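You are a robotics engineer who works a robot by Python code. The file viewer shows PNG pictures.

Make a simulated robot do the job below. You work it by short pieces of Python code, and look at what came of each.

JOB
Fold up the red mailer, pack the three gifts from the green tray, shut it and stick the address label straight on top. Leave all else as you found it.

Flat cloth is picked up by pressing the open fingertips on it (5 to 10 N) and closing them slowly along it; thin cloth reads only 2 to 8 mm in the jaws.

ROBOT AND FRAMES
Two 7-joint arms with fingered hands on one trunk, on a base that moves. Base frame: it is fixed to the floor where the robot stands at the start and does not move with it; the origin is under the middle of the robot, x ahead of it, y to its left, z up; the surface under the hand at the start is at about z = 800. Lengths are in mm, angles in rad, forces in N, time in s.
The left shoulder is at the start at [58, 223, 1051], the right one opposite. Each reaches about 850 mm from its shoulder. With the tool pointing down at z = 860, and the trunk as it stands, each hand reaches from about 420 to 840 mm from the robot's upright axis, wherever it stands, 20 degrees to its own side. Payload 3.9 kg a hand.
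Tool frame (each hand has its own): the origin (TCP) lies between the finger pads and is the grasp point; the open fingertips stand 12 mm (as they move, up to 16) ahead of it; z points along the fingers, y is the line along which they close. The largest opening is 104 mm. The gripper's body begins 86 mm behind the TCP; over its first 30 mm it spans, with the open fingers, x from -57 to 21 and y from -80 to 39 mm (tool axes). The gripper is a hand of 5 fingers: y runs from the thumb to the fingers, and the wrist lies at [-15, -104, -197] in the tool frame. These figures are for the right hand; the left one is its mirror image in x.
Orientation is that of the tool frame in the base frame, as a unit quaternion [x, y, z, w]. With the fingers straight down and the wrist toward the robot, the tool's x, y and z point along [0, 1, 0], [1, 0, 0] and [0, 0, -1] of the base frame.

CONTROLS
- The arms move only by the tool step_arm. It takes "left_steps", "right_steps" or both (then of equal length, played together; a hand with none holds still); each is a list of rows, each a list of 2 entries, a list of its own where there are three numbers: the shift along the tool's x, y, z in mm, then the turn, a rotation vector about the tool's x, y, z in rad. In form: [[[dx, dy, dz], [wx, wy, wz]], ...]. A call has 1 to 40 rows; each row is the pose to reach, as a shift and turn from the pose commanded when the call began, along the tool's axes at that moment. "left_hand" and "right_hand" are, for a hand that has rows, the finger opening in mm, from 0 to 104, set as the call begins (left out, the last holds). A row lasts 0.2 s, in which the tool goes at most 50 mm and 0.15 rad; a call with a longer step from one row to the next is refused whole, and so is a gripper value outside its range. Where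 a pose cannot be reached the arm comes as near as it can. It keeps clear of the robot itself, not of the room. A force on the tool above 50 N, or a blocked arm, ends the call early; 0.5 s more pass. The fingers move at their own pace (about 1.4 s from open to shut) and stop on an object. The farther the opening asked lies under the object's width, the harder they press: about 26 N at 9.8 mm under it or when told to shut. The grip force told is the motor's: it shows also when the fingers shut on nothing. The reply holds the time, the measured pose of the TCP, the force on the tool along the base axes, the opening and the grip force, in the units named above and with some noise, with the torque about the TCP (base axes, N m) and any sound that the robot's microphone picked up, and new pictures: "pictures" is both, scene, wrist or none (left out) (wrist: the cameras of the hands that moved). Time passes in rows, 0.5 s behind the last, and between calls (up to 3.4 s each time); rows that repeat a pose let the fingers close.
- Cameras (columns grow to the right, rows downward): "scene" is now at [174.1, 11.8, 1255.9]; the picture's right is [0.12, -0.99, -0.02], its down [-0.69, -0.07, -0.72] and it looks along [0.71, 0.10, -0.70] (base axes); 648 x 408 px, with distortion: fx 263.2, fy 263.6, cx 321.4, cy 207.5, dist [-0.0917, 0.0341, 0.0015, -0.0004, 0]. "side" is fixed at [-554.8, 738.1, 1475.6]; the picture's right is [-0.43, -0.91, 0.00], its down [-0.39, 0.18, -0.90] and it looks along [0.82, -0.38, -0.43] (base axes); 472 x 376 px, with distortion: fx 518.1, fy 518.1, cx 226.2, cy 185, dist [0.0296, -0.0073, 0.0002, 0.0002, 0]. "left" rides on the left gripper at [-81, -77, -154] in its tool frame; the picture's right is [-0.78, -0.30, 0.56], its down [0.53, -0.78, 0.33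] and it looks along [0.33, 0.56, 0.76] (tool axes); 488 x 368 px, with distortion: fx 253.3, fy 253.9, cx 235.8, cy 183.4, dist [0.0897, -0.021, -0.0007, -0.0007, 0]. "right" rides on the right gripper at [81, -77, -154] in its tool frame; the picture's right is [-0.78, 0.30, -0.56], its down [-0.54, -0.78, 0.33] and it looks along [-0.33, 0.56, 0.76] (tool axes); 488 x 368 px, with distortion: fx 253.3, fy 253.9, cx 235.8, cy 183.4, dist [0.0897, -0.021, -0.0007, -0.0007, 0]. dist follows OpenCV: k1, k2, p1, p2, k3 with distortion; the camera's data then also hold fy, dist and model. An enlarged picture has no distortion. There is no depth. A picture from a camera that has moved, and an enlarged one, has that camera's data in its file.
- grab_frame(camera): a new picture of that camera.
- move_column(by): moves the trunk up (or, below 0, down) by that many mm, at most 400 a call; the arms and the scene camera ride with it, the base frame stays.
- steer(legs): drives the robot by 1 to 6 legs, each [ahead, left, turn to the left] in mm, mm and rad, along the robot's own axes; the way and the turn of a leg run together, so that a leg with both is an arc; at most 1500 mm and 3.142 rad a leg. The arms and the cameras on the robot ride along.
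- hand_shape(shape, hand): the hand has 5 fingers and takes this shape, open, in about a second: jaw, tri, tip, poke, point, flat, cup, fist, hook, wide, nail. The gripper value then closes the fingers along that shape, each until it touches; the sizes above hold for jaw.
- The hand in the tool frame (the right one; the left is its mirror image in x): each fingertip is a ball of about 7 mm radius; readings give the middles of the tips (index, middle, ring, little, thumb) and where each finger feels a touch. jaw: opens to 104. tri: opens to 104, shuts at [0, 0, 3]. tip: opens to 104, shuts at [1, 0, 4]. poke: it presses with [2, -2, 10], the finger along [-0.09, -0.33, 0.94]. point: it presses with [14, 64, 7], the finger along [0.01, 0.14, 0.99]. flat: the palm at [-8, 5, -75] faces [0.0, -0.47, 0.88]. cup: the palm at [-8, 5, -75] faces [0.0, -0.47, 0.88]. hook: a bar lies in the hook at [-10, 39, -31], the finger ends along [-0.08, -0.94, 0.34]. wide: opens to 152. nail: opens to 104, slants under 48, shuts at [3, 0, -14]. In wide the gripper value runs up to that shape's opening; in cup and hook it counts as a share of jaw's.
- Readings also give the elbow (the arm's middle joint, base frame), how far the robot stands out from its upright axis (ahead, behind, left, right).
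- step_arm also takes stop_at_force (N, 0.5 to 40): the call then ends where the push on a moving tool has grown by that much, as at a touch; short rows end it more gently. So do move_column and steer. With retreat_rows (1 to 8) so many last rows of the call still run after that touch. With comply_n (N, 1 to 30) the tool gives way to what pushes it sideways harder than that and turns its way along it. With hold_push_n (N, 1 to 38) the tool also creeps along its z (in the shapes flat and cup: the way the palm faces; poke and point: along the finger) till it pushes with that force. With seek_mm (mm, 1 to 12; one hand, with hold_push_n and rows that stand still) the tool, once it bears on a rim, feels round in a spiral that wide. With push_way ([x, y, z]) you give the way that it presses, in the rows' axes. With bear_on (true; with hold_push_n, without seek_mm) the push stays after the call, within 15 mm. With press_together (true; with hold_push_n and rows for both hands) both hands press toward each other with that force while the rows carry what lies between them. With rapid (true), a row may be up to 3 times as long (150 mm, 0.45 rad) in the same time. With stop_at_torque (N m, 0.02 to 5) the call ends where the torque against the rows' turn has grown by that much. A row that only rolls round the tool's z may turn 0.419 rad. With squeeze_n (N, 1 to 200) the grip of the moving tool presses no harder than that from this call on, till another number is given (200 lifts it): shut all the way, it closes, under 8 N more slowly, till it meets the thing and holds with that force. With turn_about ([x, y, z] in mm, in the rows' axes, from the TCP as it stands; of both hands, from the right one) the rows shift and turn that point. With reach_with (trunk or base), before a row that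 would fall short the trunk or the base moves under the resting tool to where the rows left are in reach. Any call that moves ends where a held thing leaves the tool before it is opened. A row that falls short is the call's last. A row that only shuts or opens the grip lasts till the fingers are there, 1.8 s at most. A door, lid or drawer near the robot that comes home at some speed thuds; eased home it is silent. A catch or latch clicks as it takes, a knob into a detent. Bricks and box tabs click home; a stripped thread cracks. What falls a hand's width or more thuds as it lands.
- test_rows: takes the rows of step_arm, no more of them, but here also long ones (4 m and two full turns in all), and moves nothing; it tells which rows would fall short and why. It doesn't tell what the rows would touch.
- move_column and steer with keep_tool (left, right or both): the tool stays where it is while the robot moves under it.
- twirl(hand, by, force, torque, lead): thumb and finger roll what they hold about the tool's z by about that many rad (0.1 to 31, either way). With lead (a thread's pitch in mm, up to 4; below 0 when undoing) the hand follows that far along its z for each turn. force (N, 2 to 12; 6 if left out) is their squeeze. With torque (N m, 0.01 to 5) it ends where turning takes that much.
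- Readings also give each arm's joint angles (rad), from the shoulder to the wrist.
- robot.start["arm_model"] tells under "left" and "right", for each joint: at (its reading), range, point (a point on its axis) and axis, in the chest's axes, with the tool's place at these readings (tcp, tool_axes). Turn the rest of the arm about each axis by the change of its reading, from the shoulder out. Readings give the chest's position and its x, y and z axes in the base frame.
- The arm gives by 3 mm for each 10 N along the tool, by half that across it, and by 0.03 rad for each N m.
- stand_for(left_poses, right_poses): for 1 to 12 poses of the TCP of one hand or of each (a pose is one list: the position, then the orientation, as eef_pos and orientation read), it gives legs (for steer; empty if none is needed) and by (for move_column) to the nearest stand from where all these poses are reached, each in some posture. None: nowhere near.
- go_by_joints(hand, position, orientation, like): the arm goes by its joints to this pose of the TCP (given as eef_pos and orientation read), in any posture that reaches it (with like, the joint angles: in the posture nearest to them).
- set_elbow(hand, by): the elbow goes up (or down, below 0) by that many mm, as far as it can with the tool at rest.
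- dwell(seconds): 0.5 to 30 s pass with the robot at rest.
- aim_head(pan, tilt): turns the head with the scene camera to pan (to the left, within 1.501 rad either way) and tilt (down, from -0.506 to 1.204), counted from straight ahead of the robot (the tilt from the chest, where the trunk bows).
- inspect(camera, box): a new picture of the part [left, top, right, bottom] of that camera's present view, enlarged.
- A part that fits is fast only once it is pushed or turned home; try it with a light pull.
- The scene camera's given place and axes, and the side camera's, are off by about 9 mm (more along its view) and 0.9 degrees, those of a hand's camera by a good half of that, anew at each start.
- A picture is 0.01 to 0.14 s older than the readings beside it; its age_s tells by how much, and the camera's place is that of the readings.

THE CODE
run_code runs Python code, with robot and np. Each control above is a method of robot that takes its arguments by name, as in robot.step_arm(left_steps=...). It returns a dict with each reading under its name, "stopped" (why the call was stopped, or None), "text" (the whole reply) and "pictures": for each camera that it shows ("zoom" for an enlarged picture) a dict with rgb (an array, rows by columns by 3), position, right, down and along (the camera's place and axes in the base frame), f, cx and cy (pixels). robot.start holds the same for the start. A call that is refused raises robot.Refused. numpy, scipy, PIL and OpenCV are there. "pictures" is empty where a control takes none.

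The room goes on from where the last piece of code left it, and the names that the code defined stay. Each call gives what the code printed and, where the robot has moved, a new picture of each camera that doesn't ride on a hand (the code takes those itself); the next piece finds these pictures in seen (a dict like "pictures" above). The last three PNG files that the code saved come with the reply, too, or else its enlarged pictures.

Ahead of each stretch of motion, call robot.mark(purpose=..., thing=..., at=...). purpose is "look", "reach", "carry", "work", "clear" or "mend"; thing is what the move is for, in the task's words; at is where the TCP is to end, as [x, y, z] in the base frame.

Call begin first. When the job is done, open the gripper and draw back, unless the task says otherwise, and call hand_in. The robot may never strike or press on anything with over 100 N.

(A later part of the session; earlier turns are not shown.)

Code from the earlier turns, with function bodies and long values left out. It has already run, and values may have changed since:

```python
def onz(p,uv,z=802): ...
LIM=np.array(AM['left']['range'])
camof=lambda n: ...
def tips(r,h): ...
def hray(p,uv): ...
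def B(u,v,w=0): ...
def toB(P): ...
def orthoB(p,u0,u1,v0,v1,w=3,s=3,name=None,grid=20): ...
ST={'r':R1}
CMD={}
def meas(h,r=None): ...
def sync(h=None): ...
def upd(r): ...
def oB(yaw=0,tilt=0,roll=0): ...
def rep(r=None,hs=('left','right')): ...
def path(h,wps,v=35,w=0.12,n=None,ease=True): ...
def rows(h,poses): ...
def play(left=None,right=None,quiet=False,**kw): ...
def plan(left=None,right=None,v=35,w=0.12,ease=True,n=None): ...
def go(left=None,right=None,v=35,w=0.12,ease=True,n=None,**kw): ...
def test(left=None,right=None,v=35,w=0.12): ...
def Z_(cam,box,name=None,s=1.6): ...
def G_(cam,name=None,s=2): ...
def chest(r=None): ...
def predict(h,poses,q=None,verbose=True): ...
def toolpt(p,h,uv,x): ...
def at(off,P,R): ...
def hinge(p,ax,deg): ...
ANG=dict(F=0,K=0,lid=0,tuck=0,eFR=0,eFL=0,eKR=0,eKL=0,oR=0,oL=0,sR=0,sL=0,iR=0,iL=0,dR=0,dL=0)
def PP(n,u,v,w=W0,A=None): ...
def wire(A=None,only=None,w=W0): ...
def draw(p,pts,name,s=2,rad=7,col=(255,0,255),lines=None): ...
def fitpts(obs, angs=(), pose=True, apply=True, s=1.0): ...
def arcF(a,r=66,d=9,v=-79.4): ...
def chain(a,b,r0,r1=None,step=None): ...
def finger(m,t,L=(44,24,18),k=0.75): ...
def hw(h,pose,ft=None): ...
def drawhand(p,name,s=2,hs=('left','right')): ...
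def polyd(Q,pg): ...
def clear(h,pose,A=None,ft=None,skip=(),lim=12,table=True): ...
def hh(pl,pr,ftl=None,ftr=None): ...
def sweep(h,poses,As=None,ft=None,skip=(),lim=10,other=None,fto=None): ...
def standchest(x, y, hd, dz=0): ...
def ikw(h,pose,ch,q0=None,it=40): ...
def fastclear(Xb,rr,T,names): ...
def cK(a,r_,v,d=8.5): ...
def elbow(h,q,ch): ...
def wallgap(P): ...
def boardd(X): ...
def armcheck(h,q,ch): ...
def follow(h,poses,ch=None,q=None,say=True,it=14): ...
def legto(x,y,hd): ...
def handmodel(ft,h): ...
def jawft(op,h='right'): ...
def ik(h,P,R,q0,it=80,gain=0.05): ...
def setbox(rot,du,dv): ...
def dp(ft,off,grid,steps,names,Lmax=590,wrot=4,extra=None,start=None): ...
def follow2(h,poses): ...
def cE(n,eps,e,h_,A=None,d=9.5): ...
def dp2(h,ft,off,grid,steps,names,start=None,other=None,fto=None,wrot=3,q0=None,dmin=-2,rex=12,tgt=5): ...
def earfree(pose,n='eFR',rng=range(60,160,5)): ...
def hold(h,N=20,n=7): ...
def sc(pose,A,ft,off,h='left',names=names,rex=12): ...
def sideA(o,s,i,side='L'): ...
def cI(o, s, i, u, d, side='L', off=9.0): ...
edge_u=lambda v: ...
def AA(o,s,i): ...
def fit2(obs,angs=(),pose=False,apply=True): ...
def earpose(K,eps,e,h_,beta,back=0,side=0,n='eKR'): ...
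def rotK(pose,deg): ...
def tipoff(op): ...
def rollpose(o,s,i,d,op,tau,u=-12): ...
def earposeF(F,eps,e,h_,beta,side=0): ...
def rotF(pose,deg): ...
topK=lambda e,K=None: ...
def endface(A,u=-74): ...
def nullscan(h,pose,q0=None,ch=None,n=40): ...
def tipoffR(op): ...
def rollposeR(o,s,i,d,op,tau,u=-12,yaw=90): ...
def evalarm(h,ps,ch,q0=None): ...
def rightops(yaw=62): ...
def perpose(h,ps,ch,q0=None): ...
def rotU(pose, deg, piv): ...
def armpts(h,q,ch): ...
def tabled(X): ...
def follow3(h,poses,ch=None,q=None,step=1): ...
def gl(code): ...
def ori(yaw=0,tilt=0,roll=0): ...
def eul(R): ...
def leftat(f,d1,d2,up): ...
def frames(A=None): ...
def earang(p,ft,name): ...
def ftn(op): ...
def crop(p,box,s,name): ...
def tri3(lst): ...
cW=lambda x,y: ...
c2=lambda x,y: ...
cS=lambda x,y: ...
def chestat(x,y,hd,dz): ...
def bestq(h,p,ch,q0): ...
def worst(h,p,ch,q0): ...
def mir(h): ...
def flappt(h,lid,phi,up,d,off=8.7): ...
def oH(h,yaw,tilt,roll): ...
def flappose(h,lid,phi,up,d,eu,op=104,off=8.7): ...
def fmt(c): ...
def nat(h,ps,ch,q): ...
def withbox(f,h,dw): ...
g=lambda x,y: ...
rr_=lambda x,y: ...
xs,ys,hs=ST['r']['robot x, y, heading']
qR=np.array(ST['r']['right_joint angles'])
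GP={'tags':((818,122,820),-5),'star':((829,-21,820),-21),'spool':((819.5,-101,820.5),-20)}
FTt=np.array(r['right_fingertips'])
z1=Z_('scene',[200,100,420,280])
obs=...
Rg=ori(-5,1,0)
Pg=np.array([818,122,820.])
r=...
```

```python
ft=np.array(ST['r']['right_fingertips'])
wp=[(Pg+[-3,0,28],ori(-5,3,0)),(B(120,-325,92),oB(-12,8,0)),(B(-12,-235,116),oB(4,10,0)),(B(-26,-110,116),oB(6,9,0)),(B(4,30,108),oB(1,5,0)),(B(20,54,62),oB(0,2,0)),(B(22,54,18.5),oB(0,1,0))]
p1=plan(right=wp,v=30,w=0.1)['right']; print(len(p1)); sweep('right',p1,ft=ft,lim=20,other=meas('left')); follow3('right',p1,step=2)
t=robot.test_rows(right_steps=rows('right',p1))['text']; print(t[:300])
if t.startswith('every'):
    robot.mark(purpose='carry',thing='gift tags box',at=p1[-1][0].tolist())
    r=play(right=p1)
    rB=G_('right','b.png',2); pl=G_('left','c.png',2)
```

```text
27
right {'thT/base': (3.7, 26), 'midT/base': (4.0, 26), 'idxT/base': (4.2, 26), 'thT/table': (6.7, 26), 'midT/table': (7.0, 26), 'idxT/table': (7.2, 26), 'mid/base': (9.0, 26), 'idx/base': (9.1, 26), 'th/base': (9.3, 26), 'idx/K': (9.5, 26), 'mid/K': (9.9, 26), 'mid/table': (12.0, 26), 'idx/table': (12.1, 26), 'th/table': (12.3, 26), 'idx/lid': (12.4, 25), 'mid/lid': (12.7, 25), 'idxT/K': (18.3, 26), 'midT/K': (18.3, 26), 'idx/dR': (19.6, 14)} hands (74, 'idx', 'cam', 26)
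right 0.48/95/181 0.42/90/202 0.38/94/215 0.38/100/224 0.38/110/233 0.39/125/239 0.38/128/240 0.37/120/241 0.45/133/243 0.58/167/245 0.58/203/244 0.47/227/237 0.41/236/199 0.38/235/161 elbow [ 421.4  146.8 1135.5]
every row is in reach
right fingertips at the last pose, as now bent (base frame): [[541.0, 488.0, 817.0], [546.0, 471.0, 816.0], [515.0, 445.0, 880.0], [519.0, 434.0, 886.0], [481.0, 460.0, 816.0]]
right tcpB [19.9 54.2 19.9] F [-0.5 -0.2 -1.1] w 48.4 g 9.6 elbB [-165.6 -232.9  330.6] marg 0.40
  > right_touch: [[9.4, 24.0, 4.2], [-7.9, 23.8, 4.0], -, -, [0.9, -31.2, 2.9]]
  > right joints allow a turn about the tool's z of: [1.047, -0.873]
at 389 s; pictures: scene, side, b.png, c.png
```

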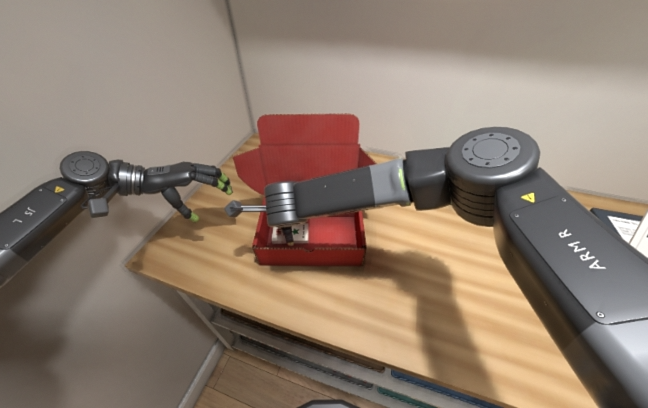

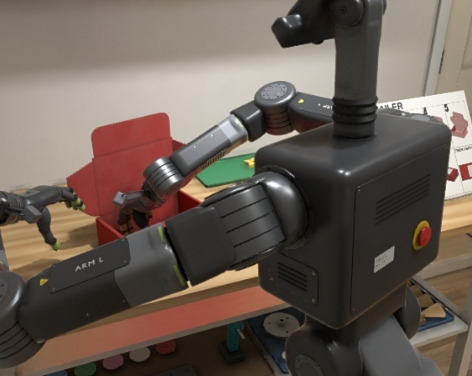

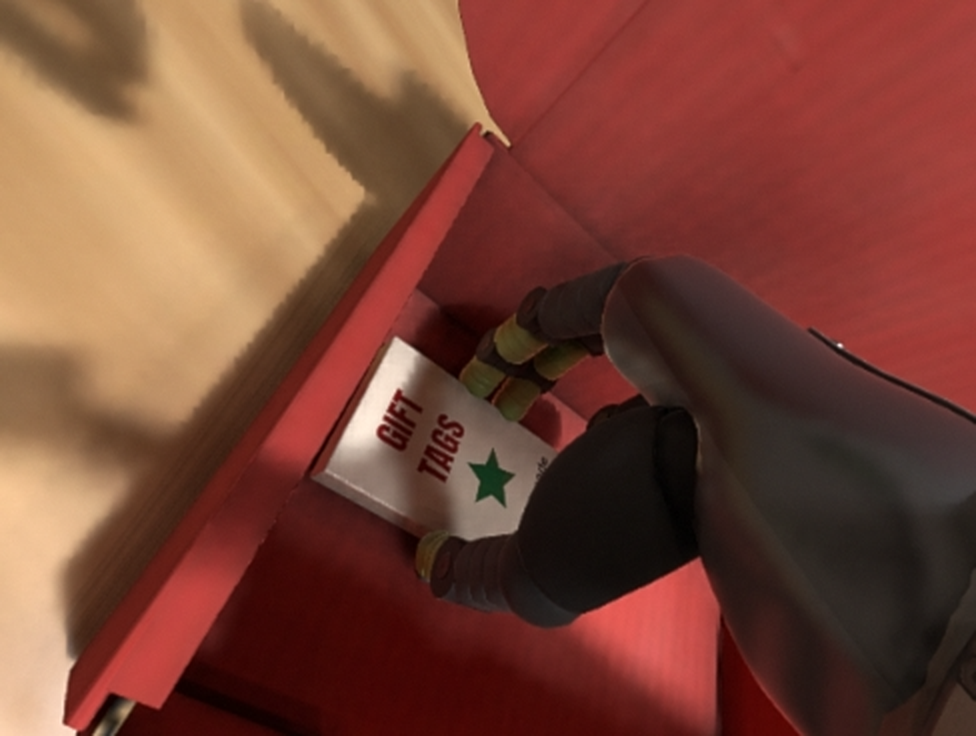

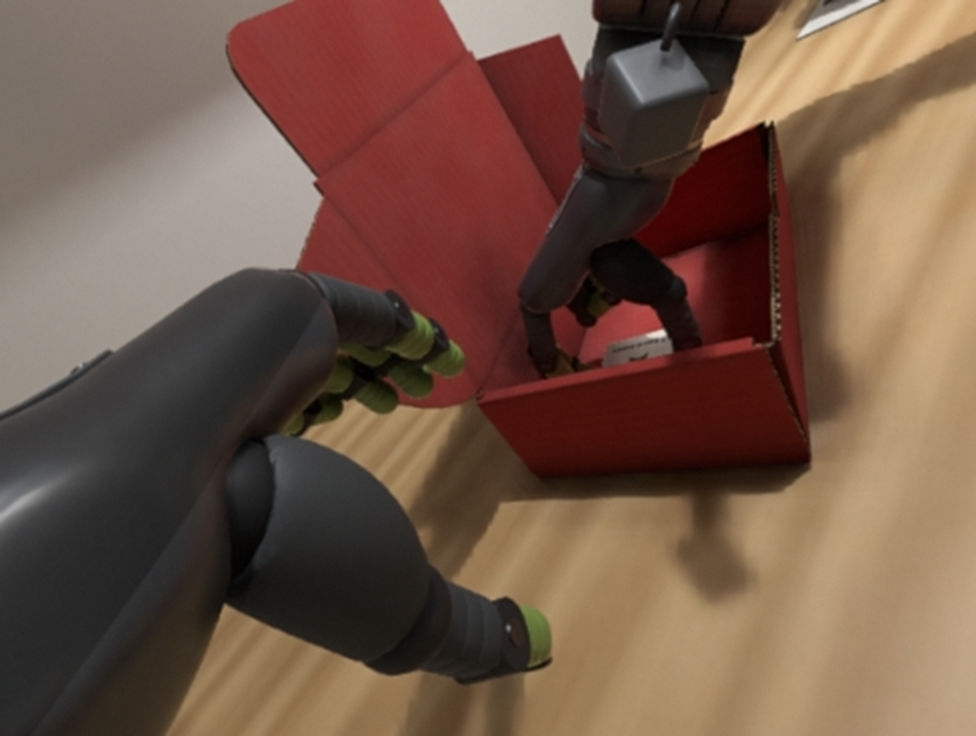

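```python
Ps_=np.array([829,-21,820.]); Rs_=ori(-21,1,0)
robot.mark(purpose='carry',thing='gift tags box',at=B(22,54,16).tolist())
r=play(right=[(B(22,54,16),oB(0,1,0))],quiet=True); print(r['right_force'])
wp=[(B(19,54,62),oB(0,2,0)),(B(2,25,104),oB(1,5,0)),(B(-26,-110,112),oB(4,9,0)),(B(-10,-240,112),oB(0,10,0)),(np.array([715,75,895.]),ori(-10,8,0)),(Ps_+[-14,6,42],ori(-20,4,0))]
p1=[CMD['right']]*1+plan(right=wp,v=36,w=0.1)['right']; print(len(p1)); ft2=ft.copy(); ft2[:2,1]=40; ft2[4,1]=-40; sweep('right',p1[3:],ft=ft2,lim=20); follow3('right',p1+[(Ps_,Rs_)],step=2)
robot.mark(purpose='reach',thing='star',at=Ps_.tolist())
r=play(right=p1,right_hand=66)
rB=G_('right'); draw(rB,[np.r_[p_,818] for p_ in [(849.5,7.3),(861.1,-32.6),(825.9,-55.5),(791.8,-27.4),(805.5,9.7),(828.2,-20.4)]],'b.png',2,rad=1.5)
z1=Z_('scene',[200,100,420,280],'a.png',2)
```

```text
[-0.6, -1.5, 3.7]
24
right {'idx/dR': (10.2, 7), 'mid/dR': (17.1, 7), 'thT/sR': (17.4, 6), 'idx/lid': (18.1, 0), 'thT/oR': (18.4, 6), 'mid/lid': (18.8, 0)} hands 
right 0.39/232/159 0.42/232/205 0.53/210/239 0.61/172/241 0.48/131/239 0.39/115/237 0.41/125/236 0.42/117/234 0.42/97/229 0.42/82/222 0.43/66/215 0.45/55/205 0.40/67/163 elbow [ 431.   -26.6 1091.4]
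right tcpB [ 162.6 -496.3   63. ] F [-0.1  0.4 -0.6] w 67.6 g 0.1 elbB [-231.  -442.6  338.1] marg 0.51
  > right joints allow a turn about the tool's z of: [0.698, -0.873]
at 396 s; pictures: scene, side, b.png, a.png
```

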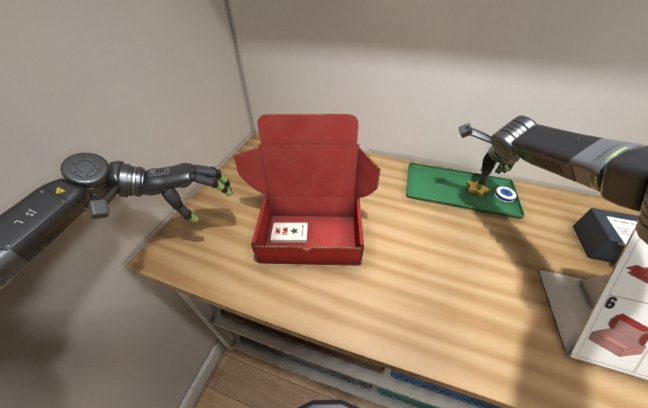

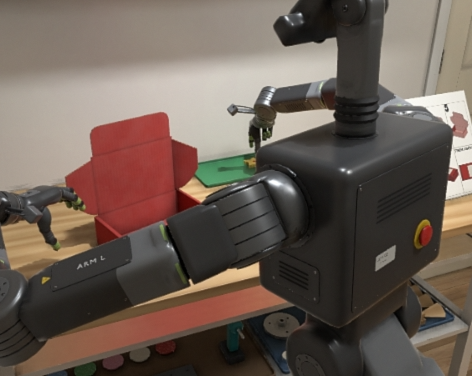

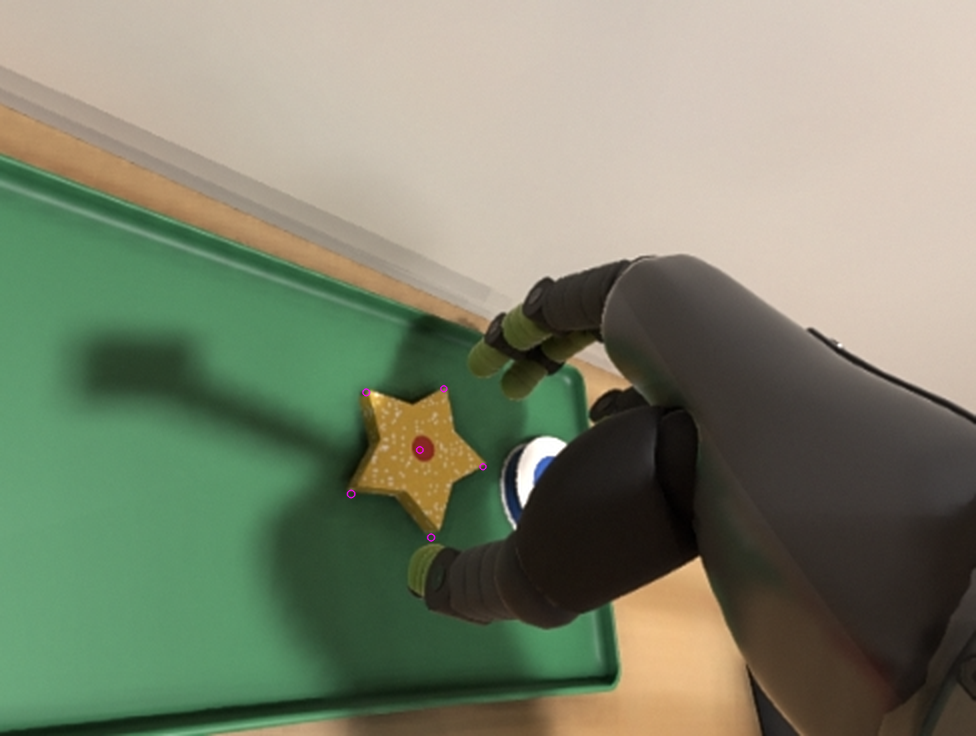

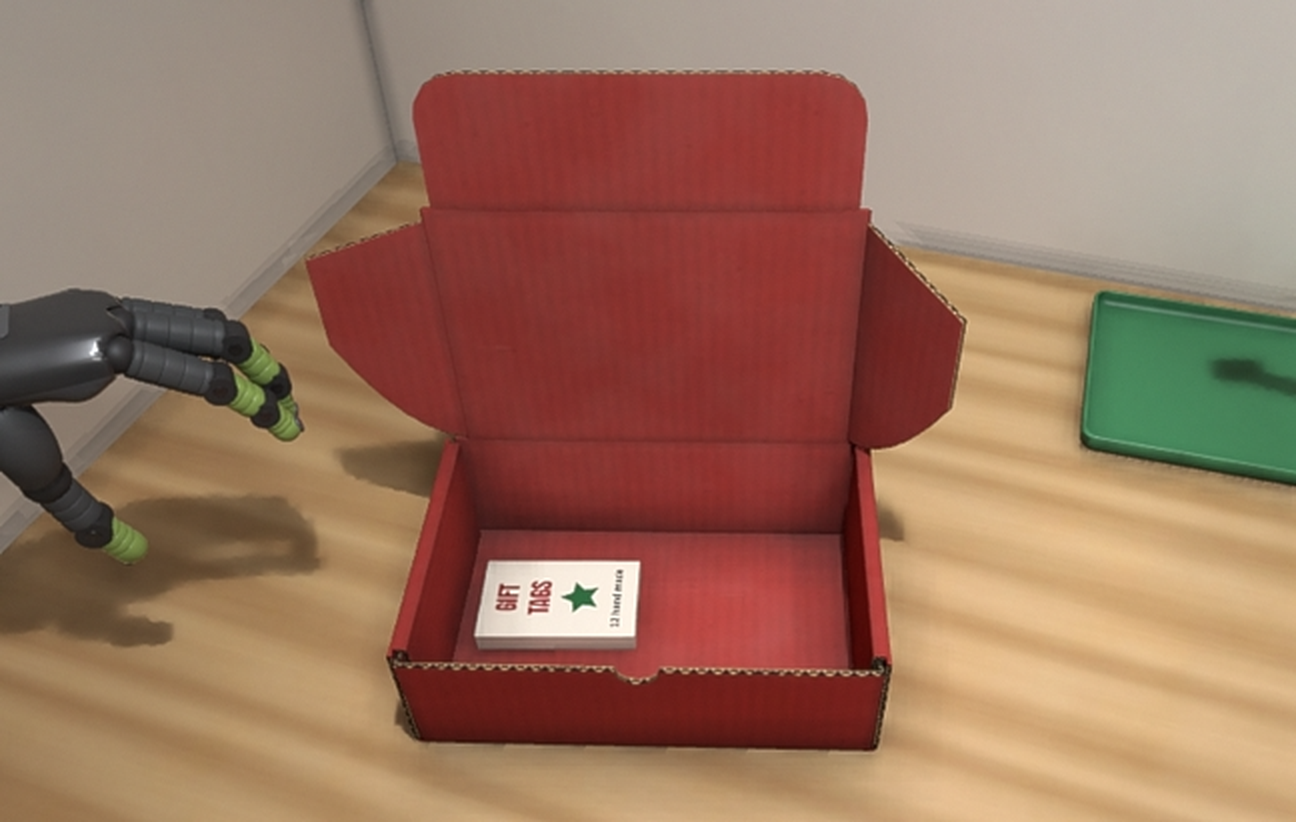

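```python
obs=[(z1,(305,261),2,'dL',(272,176)),(z1,(964,321),2,'dR',(272,-176,1.8)),(z1,(420,209),2,'lid',(301,110.7)),(z1,(871,210),2,'lid',(301,-110.7)),(z1,(395,664),2,'F',(-151.7,118,1.8)),(z1,(885,674),2,'F',(-151.7,-118,1.8)),(z1,(415,741),2,'oL',(-78,121,0.3)),(z1,(877,750),2,'oR',(-78,-121,0.3))]
fit2(obs,('lid','F','dR'),pose=True)
print('tags',[toB(onz(z1,np.array(uv)/2,817)).round().tolist() for uv in[(489,561),(640,561),(636,639),(474,638)]])
Ps_=np.array([832.5,-23,819.]); 
r=go(right=[(Ps_+[-3,1,18],ori(-21,2,0)),(Ps_,Rs_)],v=14,quiet=True); print(r['right_force'],tips(r,'right')[[0,1,4]])
if not r['stopped'] and abs(r['right_force'][2])<6:
    r=play(right=[CMD['right']]*4,right_hand=0,squeeze_n=10); print(tips(r,'right')[[0,1,4]])
rB=G_('right','b.png',2)
```

```text
box [519.8 417.7 800. ] 13.97 {'lid': 4.9, 'F': 85.2, 'dR': 49.4} res [1.  0.4 0.4 0.8 0.6 0.7 0.6 0.5]
tags [[37.0, 100.0, 17.0], [38.0, 10.0, 17.0], [-19.0, 8.0, 17.0], [-20.0, 99.0, 17.0]]
[0.4, -0.4, 0.4] [[872.  -28.4 815.2]
 [865.6 -44.3 814.4]
 [793.2  -7.3 815. ]]
right tcpB [ 196.4 -502.1   18.2] F [-0.1 -1.2  0.2] w 53.9 g 9.5 elbB [-195.2 -415.7  293. ] marg 0.42
  > right_touch: [[6.4, 30.4, 3.7], [-6.5, 28.4, 3.7], -, -, [1.0, -31.6, 2.6]]
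  > right joints allow a turn about the tool's z of: [0.175, -0.349]
[[866.5 -25.5 814.9]
 [858.4 -41.9 814.6]
 [797.3  -8.9 815.3]]
at 399 s; pictures: scene, side, b.png
```

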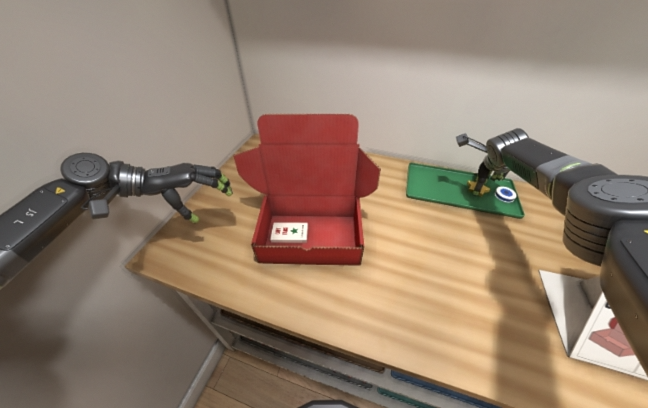

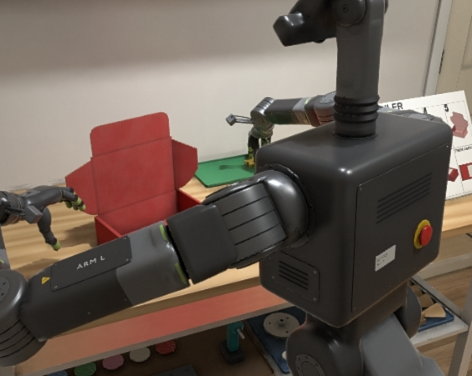

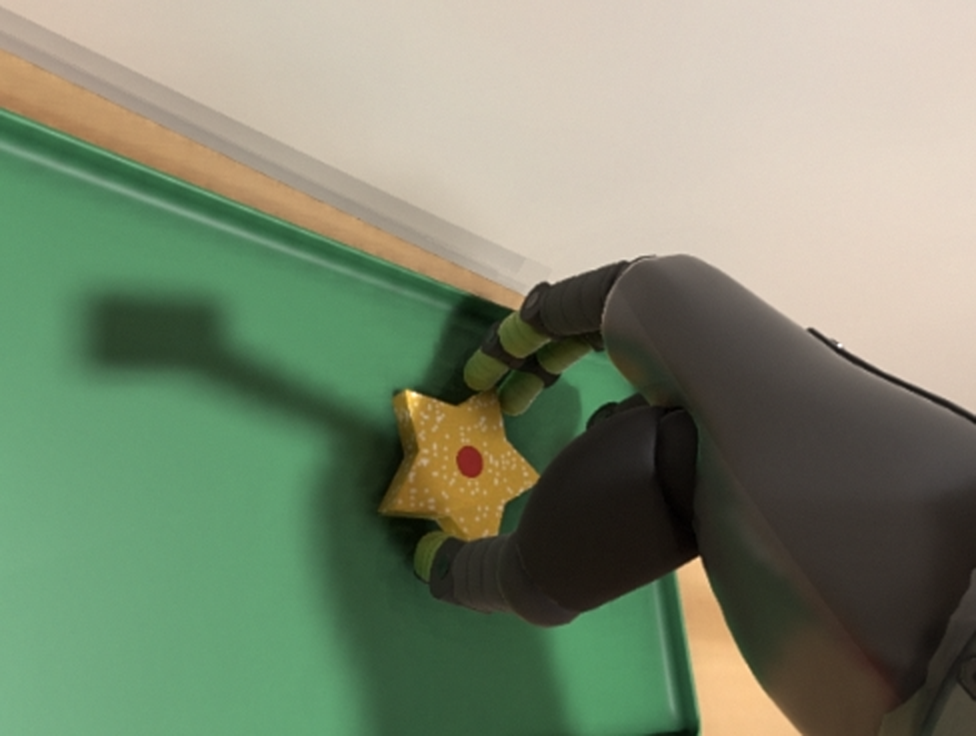

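```python
ft=np.array(ST['r']['right_fingertips']); Pp=B(-16,-23,15); Rp=oB(-18,1,0)
wp=[(Ps_+[-4,1,30],ori(-21,3,0)),(np.array([720,80,895.]),ori(-12,8,0)),(B(-20,-245,114),oB(-8,10,0)),(B(-30,-120,114),oB(-12,8,0)),(B(-18,-32,98),oB(-17,3,0)),(B(-16,-23,55),Rp),(Pp,Rp)]
p1=plan(right=wp,v=30,w=0.1)['right']; print(len(p1)); sweep('right',p1,ft=ft,lim=25,other=meas('left')); follow3('right',p1,step=2)
t=robot.test_rows(right_steps=rows('right',p1))['text']; print(t[:300])
if t.startswith('every'):
    robot.mark(purpose='carry',thing='star',at=Pp.tolist())
    r=play(right=p1)
    rB=G_('right','b.png',2); pl=G_('left','c.png',2)
```

```text
27
right {'thT/base': (1.2, 26), 'midT/base': (1.2, 26), 'idxT/base': (1.5, 26), 'thT/table': (4.2, 26), 'midT/table': (4.2, 26), 'idxT/table': (4.5, 26), 'mid/base': (6.2, 26), 'idx/base': (6.5, 26), 'th/base': (6.7, 26), 'th/F': (8.4, 26), 'mid/table': (9.2, 26), 'idx/table': (9.5, 26), 'th/table': (9.7, 26), 'idx/dR': (16.6, 17), 'thT/F': (17.3, 26), 'thT/sR': (20.2, 18), 'thT/iR': (21.7, 18), 'thT/oR': (21.8, 18), 'mid/dR': (22.5, 18), 'thT/eFR': (24.1, 18)} hands (98, 'idxT', 'cam', 26)
right 0.53/57/182 0.54/50/200 0.48/58/212 0.46/76/220 0.45/92/226 0.45/108/232 0.45/122/237 0.36/119/238 0.39/115/240 0.49/136/242 0.53/170/243 0.53/196/237 0.53/197/198 0.51/195/158 elbow [ 431.2  107.6 1130.8]
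every row is in reach
right fingertips at the last pose, as now bent (base frame): [[543.0, 399.0, 813.0], [541.0, 381.0, 813.0], [499.0, 368.0, 879.0], [497.0, 357.0, 884.0], [472.0, 395.0, 813.0]]
right tcpB [-19.4 -21.3  18. ] F [-0.   0.2  3.8] w 54.1 g 10.0 elbB [-159.8 -275.3  343.1] marg 0.50
  > right_touch: [[5.6, 30.8, 4.2], [-5.7, 28.5, 5.1], -, -, [-0.5, -30.7, 3.2]]
  > right joints allow a turn about the tool's z of: [1.745, -1.222]
at 405 s; pictures: scene, side, b.png, c.png
```

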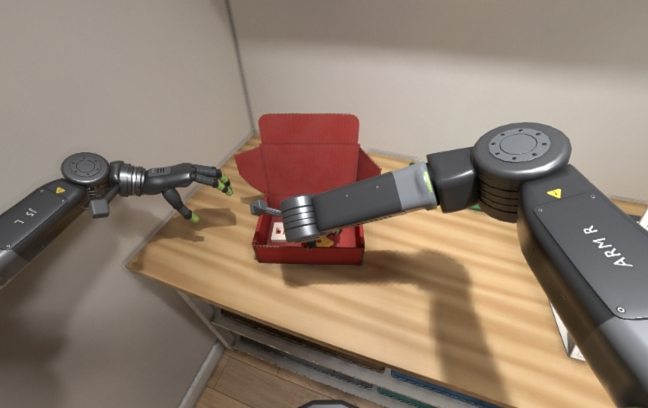

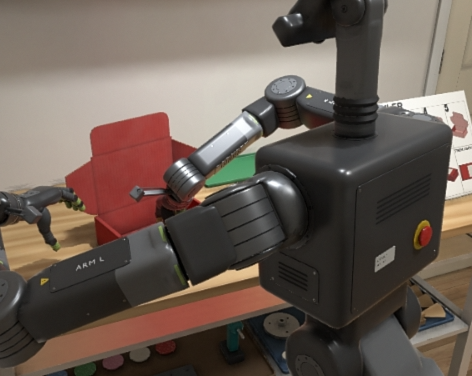

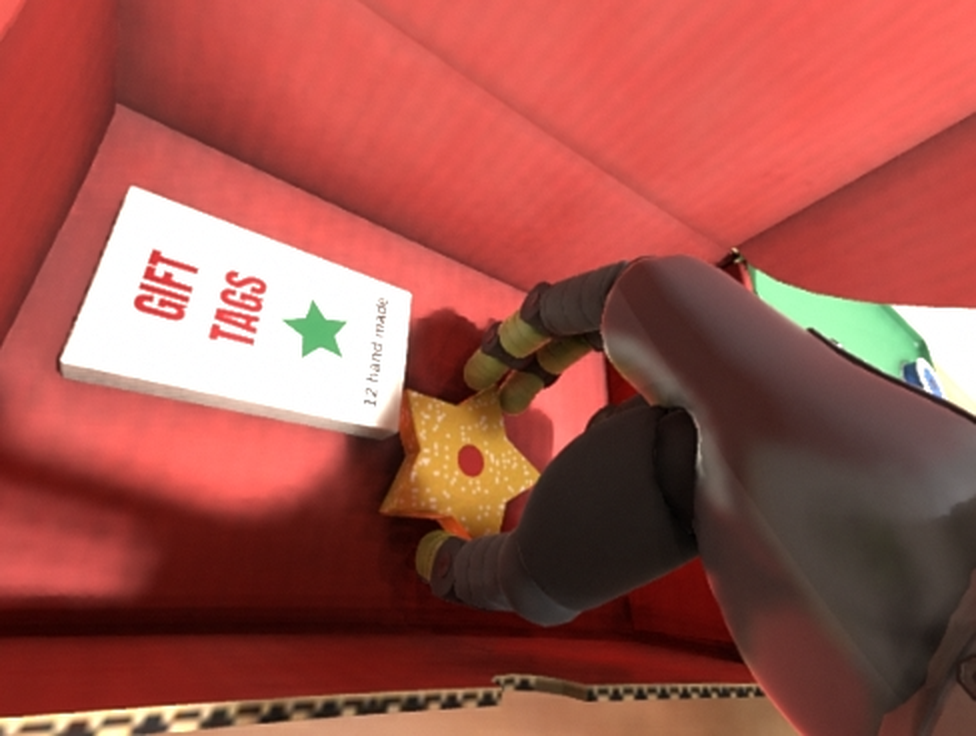

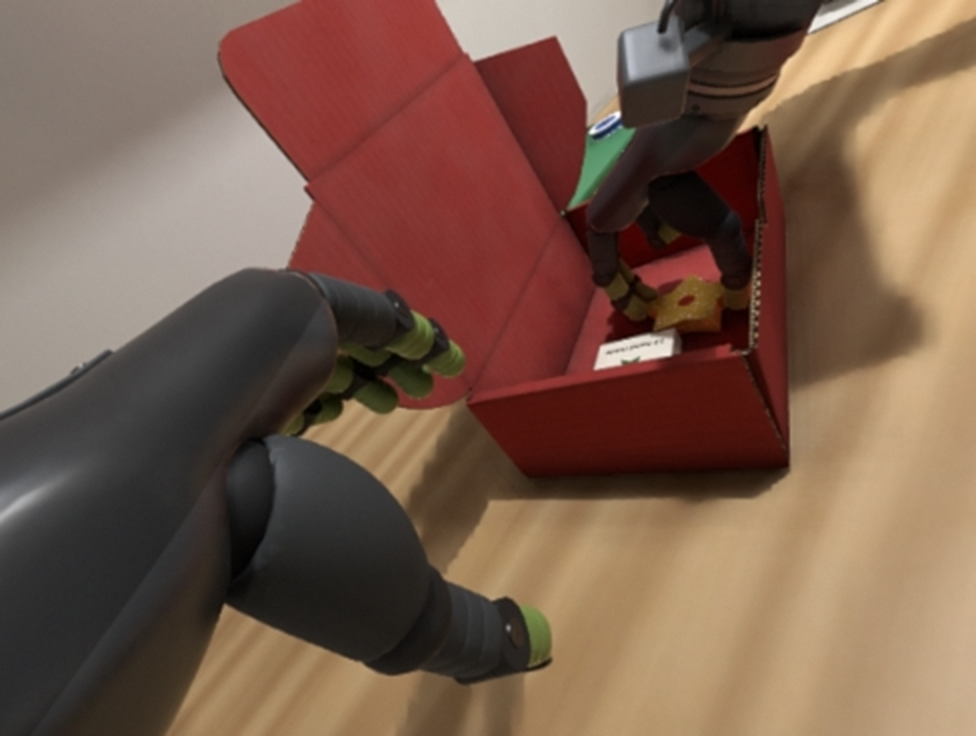

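```python
Pq=np.array([819.5,-101,820.]); Rq=ori(-19,1.5,-12)
wp=[(B(-16,-23,55),Rp),(B(-18,-32,98),oB(-17,3,0)),(B(-32,-120,112),oB(-16,8,-2)),(B(-20,-245,110),oB(-22,10,-8)),(np.array([725,20,885.]),ori(-24,8,-14)),(Pq+[-14,10,40],ori(-22,4,-14))]
p1=[CMD['right']]*1+plan(right=wp,v=36,w=0.1)['right']; print(len(p1)); ft2=ft.copy(); ft2[:2,1]=39; ft2[4,1]=-39; sweep('right',p1[3:],ft=ft2,lim=20); q=follow3('right',p1+[(Pq,Rq)],step=1)
print([worst('right',p,chest(),q) for p in(p1[-5],p1[-3],p1[-1],(Pq,Rq))])
t=robot.test_rows(right_steps=rows('right',p1+[(Pq,Rq)]))['text']; print(t[:300])
```

```text
24
right {'idx/dR': (17.5, 5), 'thT/sR': (17.8, 4), 'thT/oR': (19.3, 4), 'thT/iR': (19.4, 4)} hands 
right 0.50/200/158 0.51/201/181 0.53/202/205 0.55/203/230 0.54/199/239 0.53/186/242 0.52/168/242 0.51/154/240 0.47/144/239 0.45/135/238 0.44/130/235 0.41/127/234 0.39/125/232 0.38/121/230 0.38/116/226 0.38/109/222 0.38/102/218 0.38/95/213 0.39/86/210 0.39/75/208 0.40/65/205 0.41/56/202 0.43/47/198 0.46/40/195 0.31/46/161 elbow [ 430.1  -36.9 1086.3]
[(np.float64(0.74), 25, 60), (np.float64(0.84), 26, 87), (np.float64(0.69), 24, 124), (np.float64(0.31), 44, 159)]
every row is in reach
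right fingertips at the last pose, as now bent (base frame): [[853.0, -104.0, 816.0], [846.0, -121.0, 819.0], [808.0, -109.0, 890.0], [804.0, -119.0, 898.0], [784.0, -90.0, 817.0]]
at 405 s; pictures: scene, side
```

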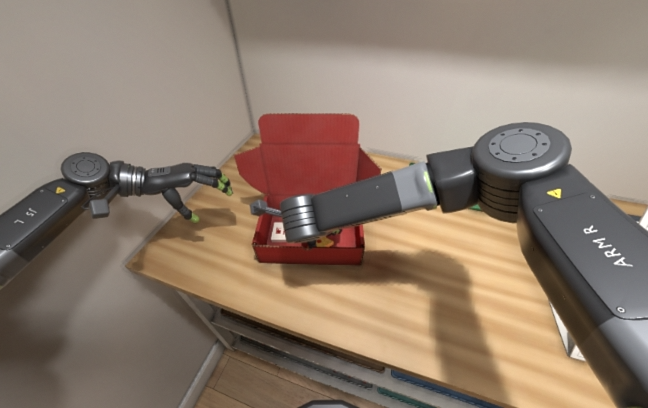

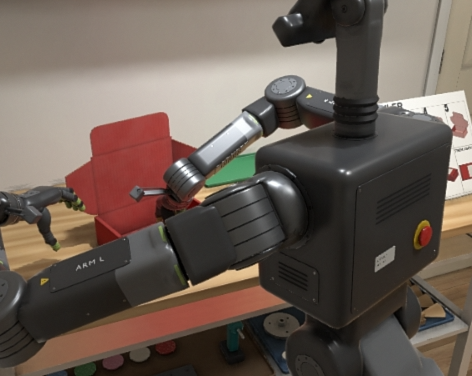

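```python
robot.mark(purpose='reach',thing='ribbon spool',at=Pq.tolist())
r=play(right=p1,right_hand=63)
print(armcheck('right',np.array(r['right_joint angles']),chest()))
rB=G_('right'); draw(rB,[np.array([819.5,-101,821])+28.5*np.array([np.cos(a),np.sin(a),0]) for a in np.arange(0,6.2,0.785)]+[np.array([819.5,-101,821])],'b.png',2,rad=1.5)
z1=Z_('scene',[200,100,420,280]); draw(z1,[],'a.png',2,lines=wire(ANG,['base','F','lid','dL','dR']))
lR=Z_('right',[300,180,488,368],'c.png',2)
```

```text
right tcpB [ 153.1 -563.3   60.4] F [-0.2  0.   0.1] w 65.1 g 0.1 elbB [-217.3 -463.   329.5] marg 0.50
  > right joints allow a turn about the tool's z of: [0.524, -0.698]
34.65752628300221
at 411 s; pictures: scene, side, b.png, a.png, c.png
```

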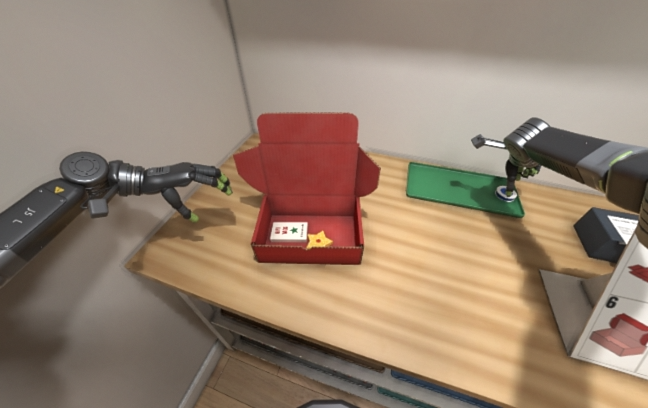

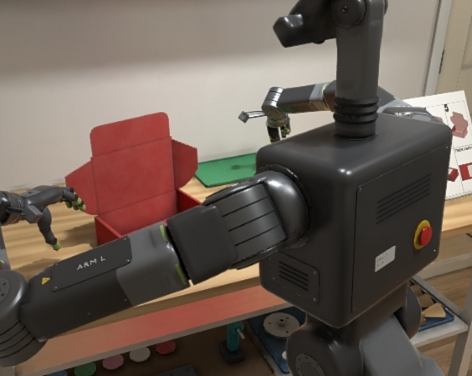

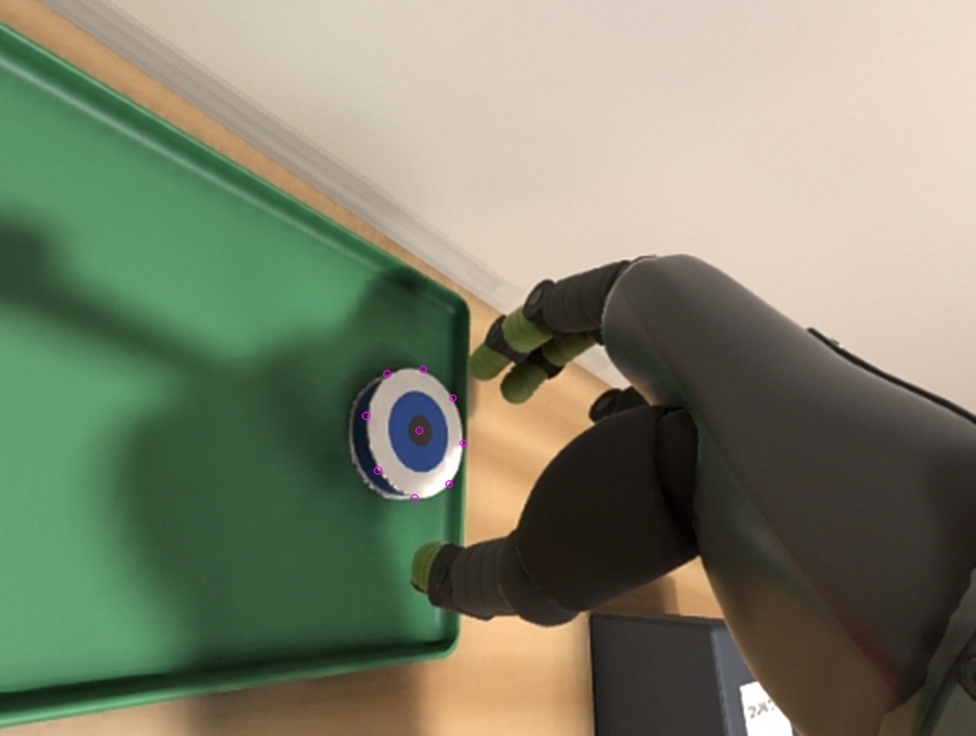

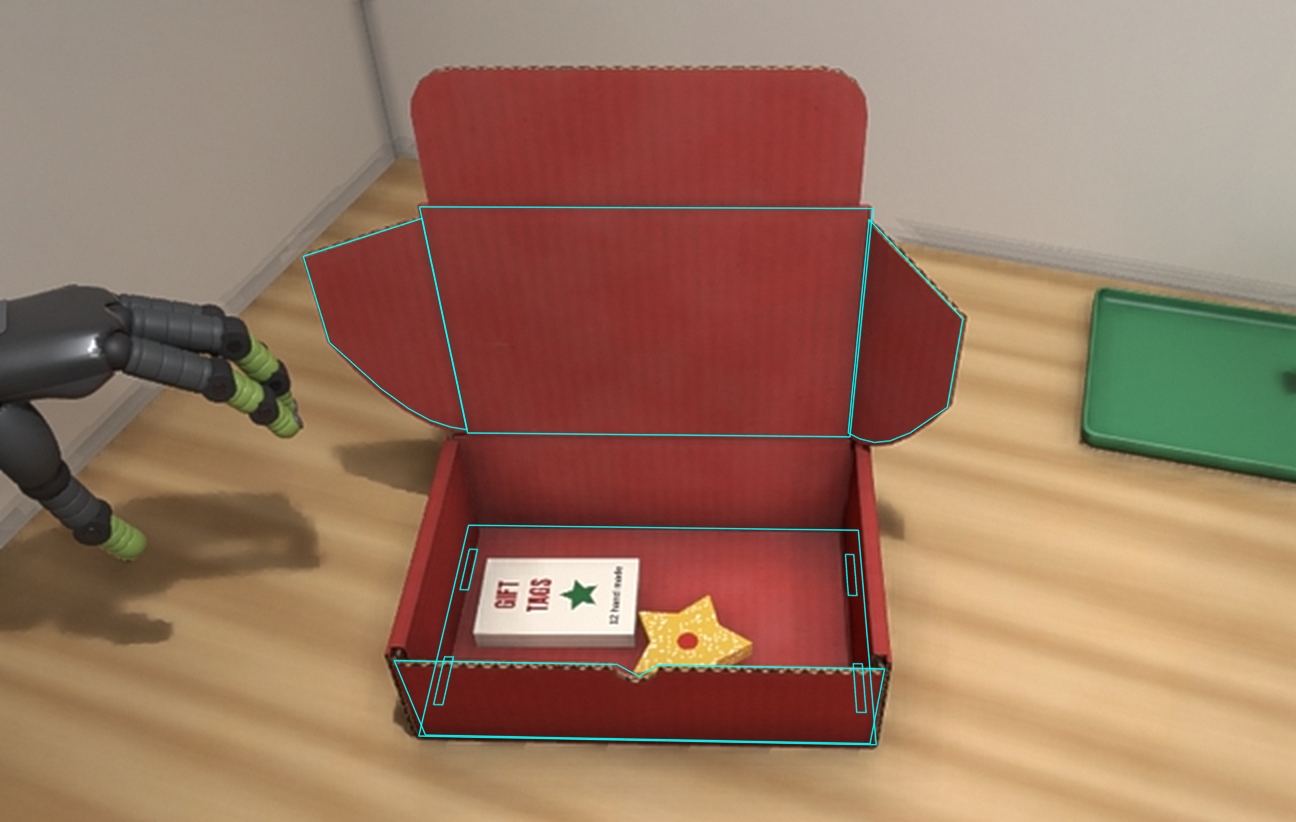

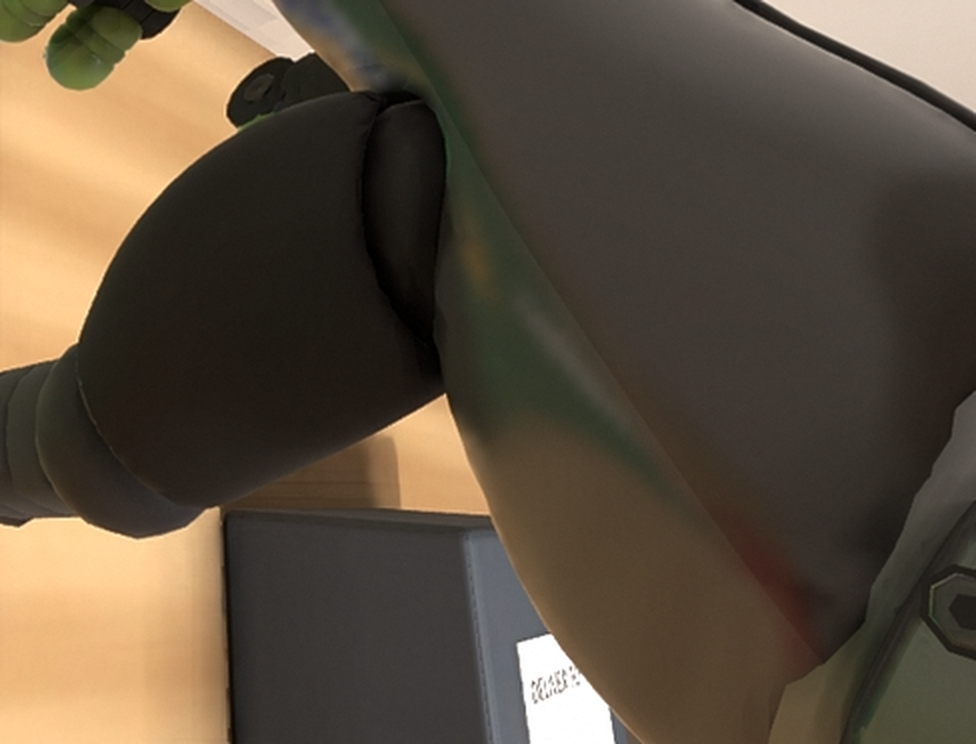

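```python
Pq=np.array([820,-100,820.5])
r=go(right=[(Pq+[-3,2,18],ori(-20,2,-13)),(Pq,Rq)],v=13,quiet=True,right_hand=73); print(r['right_force'],tips(r,'right')[[0,1,4]],r['stopped'])
if not r['stopped'] and abs(r['right_force'][2])<6:
    r=play(right=[CMD['right']]*4,right_hand=0,squeeze_n=10); print(tips(r,'right')[[0,1,4]])
rB=G_('right','b.png',2)
print('star',[toB(onz(z1,np.array(uv)/2,816)).round().tolist() for uv in[(688,641),(708,596),(752,644),(640,611)]])
ft=np.array(ST['r']['right_fingertips'])
for u_,v_,yw in[(14,-72,0),(12,-74,10),(16,-72,15)]:
    f2=ft.copy(); f2[:2,1]+=7; f2[4,1]-=7
    p=(B(u_,v_,16),oB(yw,1.5,-12)); print(fmt(clear('right',p,None,f2,lim=22)),toB(f2@p[1].T+p[0])[[0,1,4]].round().tolist(),nat('right',[p],chest(),qR))
```

```text
[0.0, 0.0, 0.1] [[ 861.6 -107.4  817.6]
 [ 855.5 -122.4  820.9]
 [ 775.   -86.6  817. ]] None
right tcpB [ 164.3 -574.1   21.7] F [ 0.7 -0.6  0.7] w 46.9 g 10.3 elbB [-203.2 -435.7  290.5] marg 0.42
  > right_touch: [[7.6, 23.5, 4.5], [-7.1, 23.4, 5.1], -, -, [0.5, -30.7, 2.8]]
  > right joints allow a turn about the tool's z of: [0.175, -0.349]
[[ 848.3 -101.3  817.1]
 [ 840.3 -115.3  819.7]
 [ 783.4  -89.1  817.7]]
star [[-21.0, -21.0, 16.0], [11.0, -31.0, 16.0], [-22.0, -56.0, 16.0], [-0.0, 7.0, 16.0]]
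{'thT/base': 1.1, 'idxT/base': 1.2, 'lit/iR': 2.9, 'midT/base': 3.8, 'thT/table': 4.1, 'idxT/table': 4.2, 'lit/sR': 4.9, 'idx/base': 6.2, 'lit/eKR': 6.4, 'th/base': 6.6, 'midT/table': 6.8, 'mid/base': 8.8, 'idx/table': 9.2, 'lit/oR': 9.4, 'th/table': 9.6, 'mid/table': 11.8, 'idx/K': 11.9, 'ring/iR': 13.9, 'mid/K': 15.5, 'litT/iR': 16.8, 'litT/sR': 17.3, 'ring/eKR': 17.4, 'ring/sR': 17.9, 'lit/eFR': 18.0, 'idxT/K': 18.5, 'ring/oR': 20.4, 'palm/sR': 21.6, 'midT/K': 21.8} [[50.0, -64.0, 12.0], [47.0, -79.0, 14.0], [-29.0, -73.0, 12.0]] (0.38, 197.42, 156.78)
{'thT/base': 1.1, 'idxT/base': 1.2, 'lit/iR': 3.5, 'midT/base': 3.8, 'thT/table': 4.1, 'idxT/table': 4.2, 'lit/sR': 5.1, 'idx/base': 6.2, 'th/base': 6.6, 'midT/table': 6.8, 'lit/eKR': 7.1, 'mid/base': 8.8, 'idx/table': 9.2, 'th/table': 9.6, 'lit/oR': 10.0, 'mid/table': 11.8, 'ring/iR': 13.5, 'litT/iR': 14.2, 'litT/sR': 14.5, 'idx/K': 16.6, 'ring/eKR': 17.2, 'mid/K': 17.3, 'ring/sR': 17.5, 'lit/eFR': 18.1, 'litT/oR': 19.6, 'ringT/iR': 19.7, 'ring/oR': 20.0, 'ringT/sR': 21.0, 'ring/eFR': 21.7, 'palm/sR': 21.9} [[46.0, -59.0, 12.0], [46.0, -76.0, 14.0], [-30.0, -83.0, 12.0]] (0.38, 178.51, 156.78)
{'thT/base': 1.1, 'idxT/base': 1.2, 'midT/base': 3.8, 'thT/table': 4.1, 'idxT/table': 4.2, 'lit/iR': 5.5, 'idx/base': 6.2, 'th/base': 6.6, 'midT/table': 6.8, 'lit/sR': 7.1, 'mid/base': 8.8, 'idx/table': 9.2, 'th/table': 9.6, 'lit/eKR': 9.8, 'mid/table': 11.8, 'lit/oR': 12.0, 'mid/K': 13.7, 'idx/K': 14.4, 'ring/iR': 15.1, 'litT/iR': 15.5, 'litT/sR': 15.9, 'ring/eKR': 18.6, 'ring/sR': 19.0, 'midT/K': 19.0, 'idxT/K': 19.9, 'litT/oR': 21.0, 'ringT/iR': 21.2, 'thT/iR': 21.2, 'ring/oR': 21.6, 'th/iR': 21.7} [[49.0, -55.0, 12.0], [50.0, -71.0, 14.0], [-25.0, -84.0, 12.0]] (0.38, 172.17, 156.78)
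at 415 s; pictures: scene, side, b.png
```

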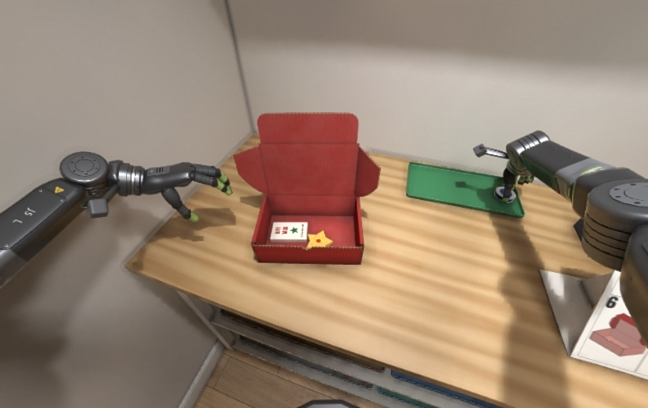

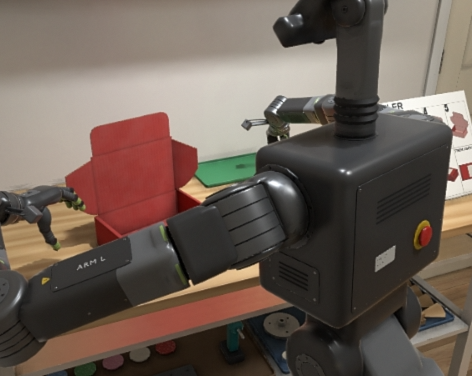

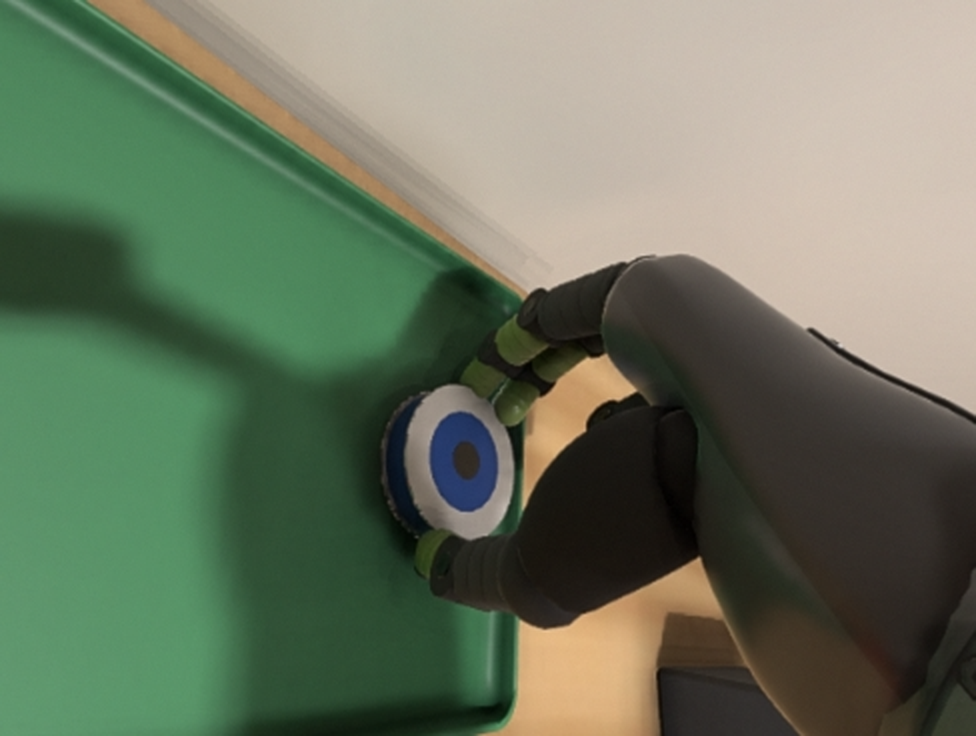

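```python
Pp=B(18,-70,18); Rp=oB(9,1.5,-12)
wp=[(Pq+[-5,4,30],ori(-21,3,-14)),(np.array([725,30,892.]),ori(-22,8,-14)),(B(-18,-245,116),oB(-14,10,-10)),(B(-32,-130,118),oB(2,9,-10)),(B(-6,-66,100),oB(8,4,-12)),(B(14,-67,58),oB(9,2,-12)),(Pp,Rp)]
p1=plan(right=wp,v=30,w=0.1)['right']; print(len(p1)); sweep('right',p1,ft=ft,lim=22,other=meas('left')); follow3('right',p1,step=2)
t=robot.test_rows(right_steps=rows('right',p1))['text']; print(t[:300])
if t.startswith('every'):
    robot.mark(purpose='carry',thing='ribbon spool',at=Pp.tolist())
    r=play(right=p1)
    rB=G_('right','b.png',2); pl=G_('left'); draw(pl,[],'c.png',2,lines=wire(ANG,['lid','dL','oL']))
```

```text
28
right {'idxT/base': (3.0, 27), 'thT/base': (3.3, 27), 'midT/base': (5.6, 27), 'idxT/table': (6.0, 27), 'thT/table': (6.3, 27), 'lit/iR': (7.3, 27), 'idx/base': (7.7, 27), 'midT/table': (8.6, 27), 'th/base': (8.7, 27), 'lit/sR': (8.9, 27), 'mid/base': (10.5, 27), 'idx/table': (10.7, 27), 'lit/eKR': (10.8, 27), 'th/table': (11.7, 27), 'mid/table': (13.5, 27), 'lit/oR': (13.8, 27), 'idx/K': (15.1, 27), 'mid/K': (15.2, 27), 'ring/iR': (17.6, 27), 'mid/lid': (18.3, 26), 'litT/iR': (18.6, 27), 'idx/lid': (18.8, 26), 'litT/sR': (19.1, 27), 'ring/sR': (20.6, 27), 'ring/eKR': (21.1, 27)} hands (148, 'idxT', 'cam', 27)
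right 0.47/39/181 0.52/40/198 0.47/52/208 0.45/74/215 0.45/91/220 0.45/103/228 0.45/112/234 0.47/115/239 0.42/117/240 0.41/126/243 0.49/142/245 0.59/168/240 0.57/167/216 0.54/161/178 elbow [ 439.    63.  1144.9]
every row is in reach
right fingertips at the last pose, as now bent (base frame): [[577.0, 373.0, 814.0], [582.0, 357.0, 818.0], [550.0, 341.0, 886.0], [554.0, 332.0, 893.0], [521.0, 340.0, 816.0]]
right tcpB [ 17.1 -66.8  24.7] F [-0.6 -1.7 10.9] w 46.0 g 10.6 elbB [-166.3 -326.9  349.4] marg 0.51
  > right_touch: [[7.9, 24.3, 4.4], [-5.0, 22.9, 8.4], -, -, [0.0, -29.4, 2.5]]
  > right joints allow a turn about the tool's z of: [1.92, -2.269]
at 421 s; pictures: scene, side, b.png, c.png
```

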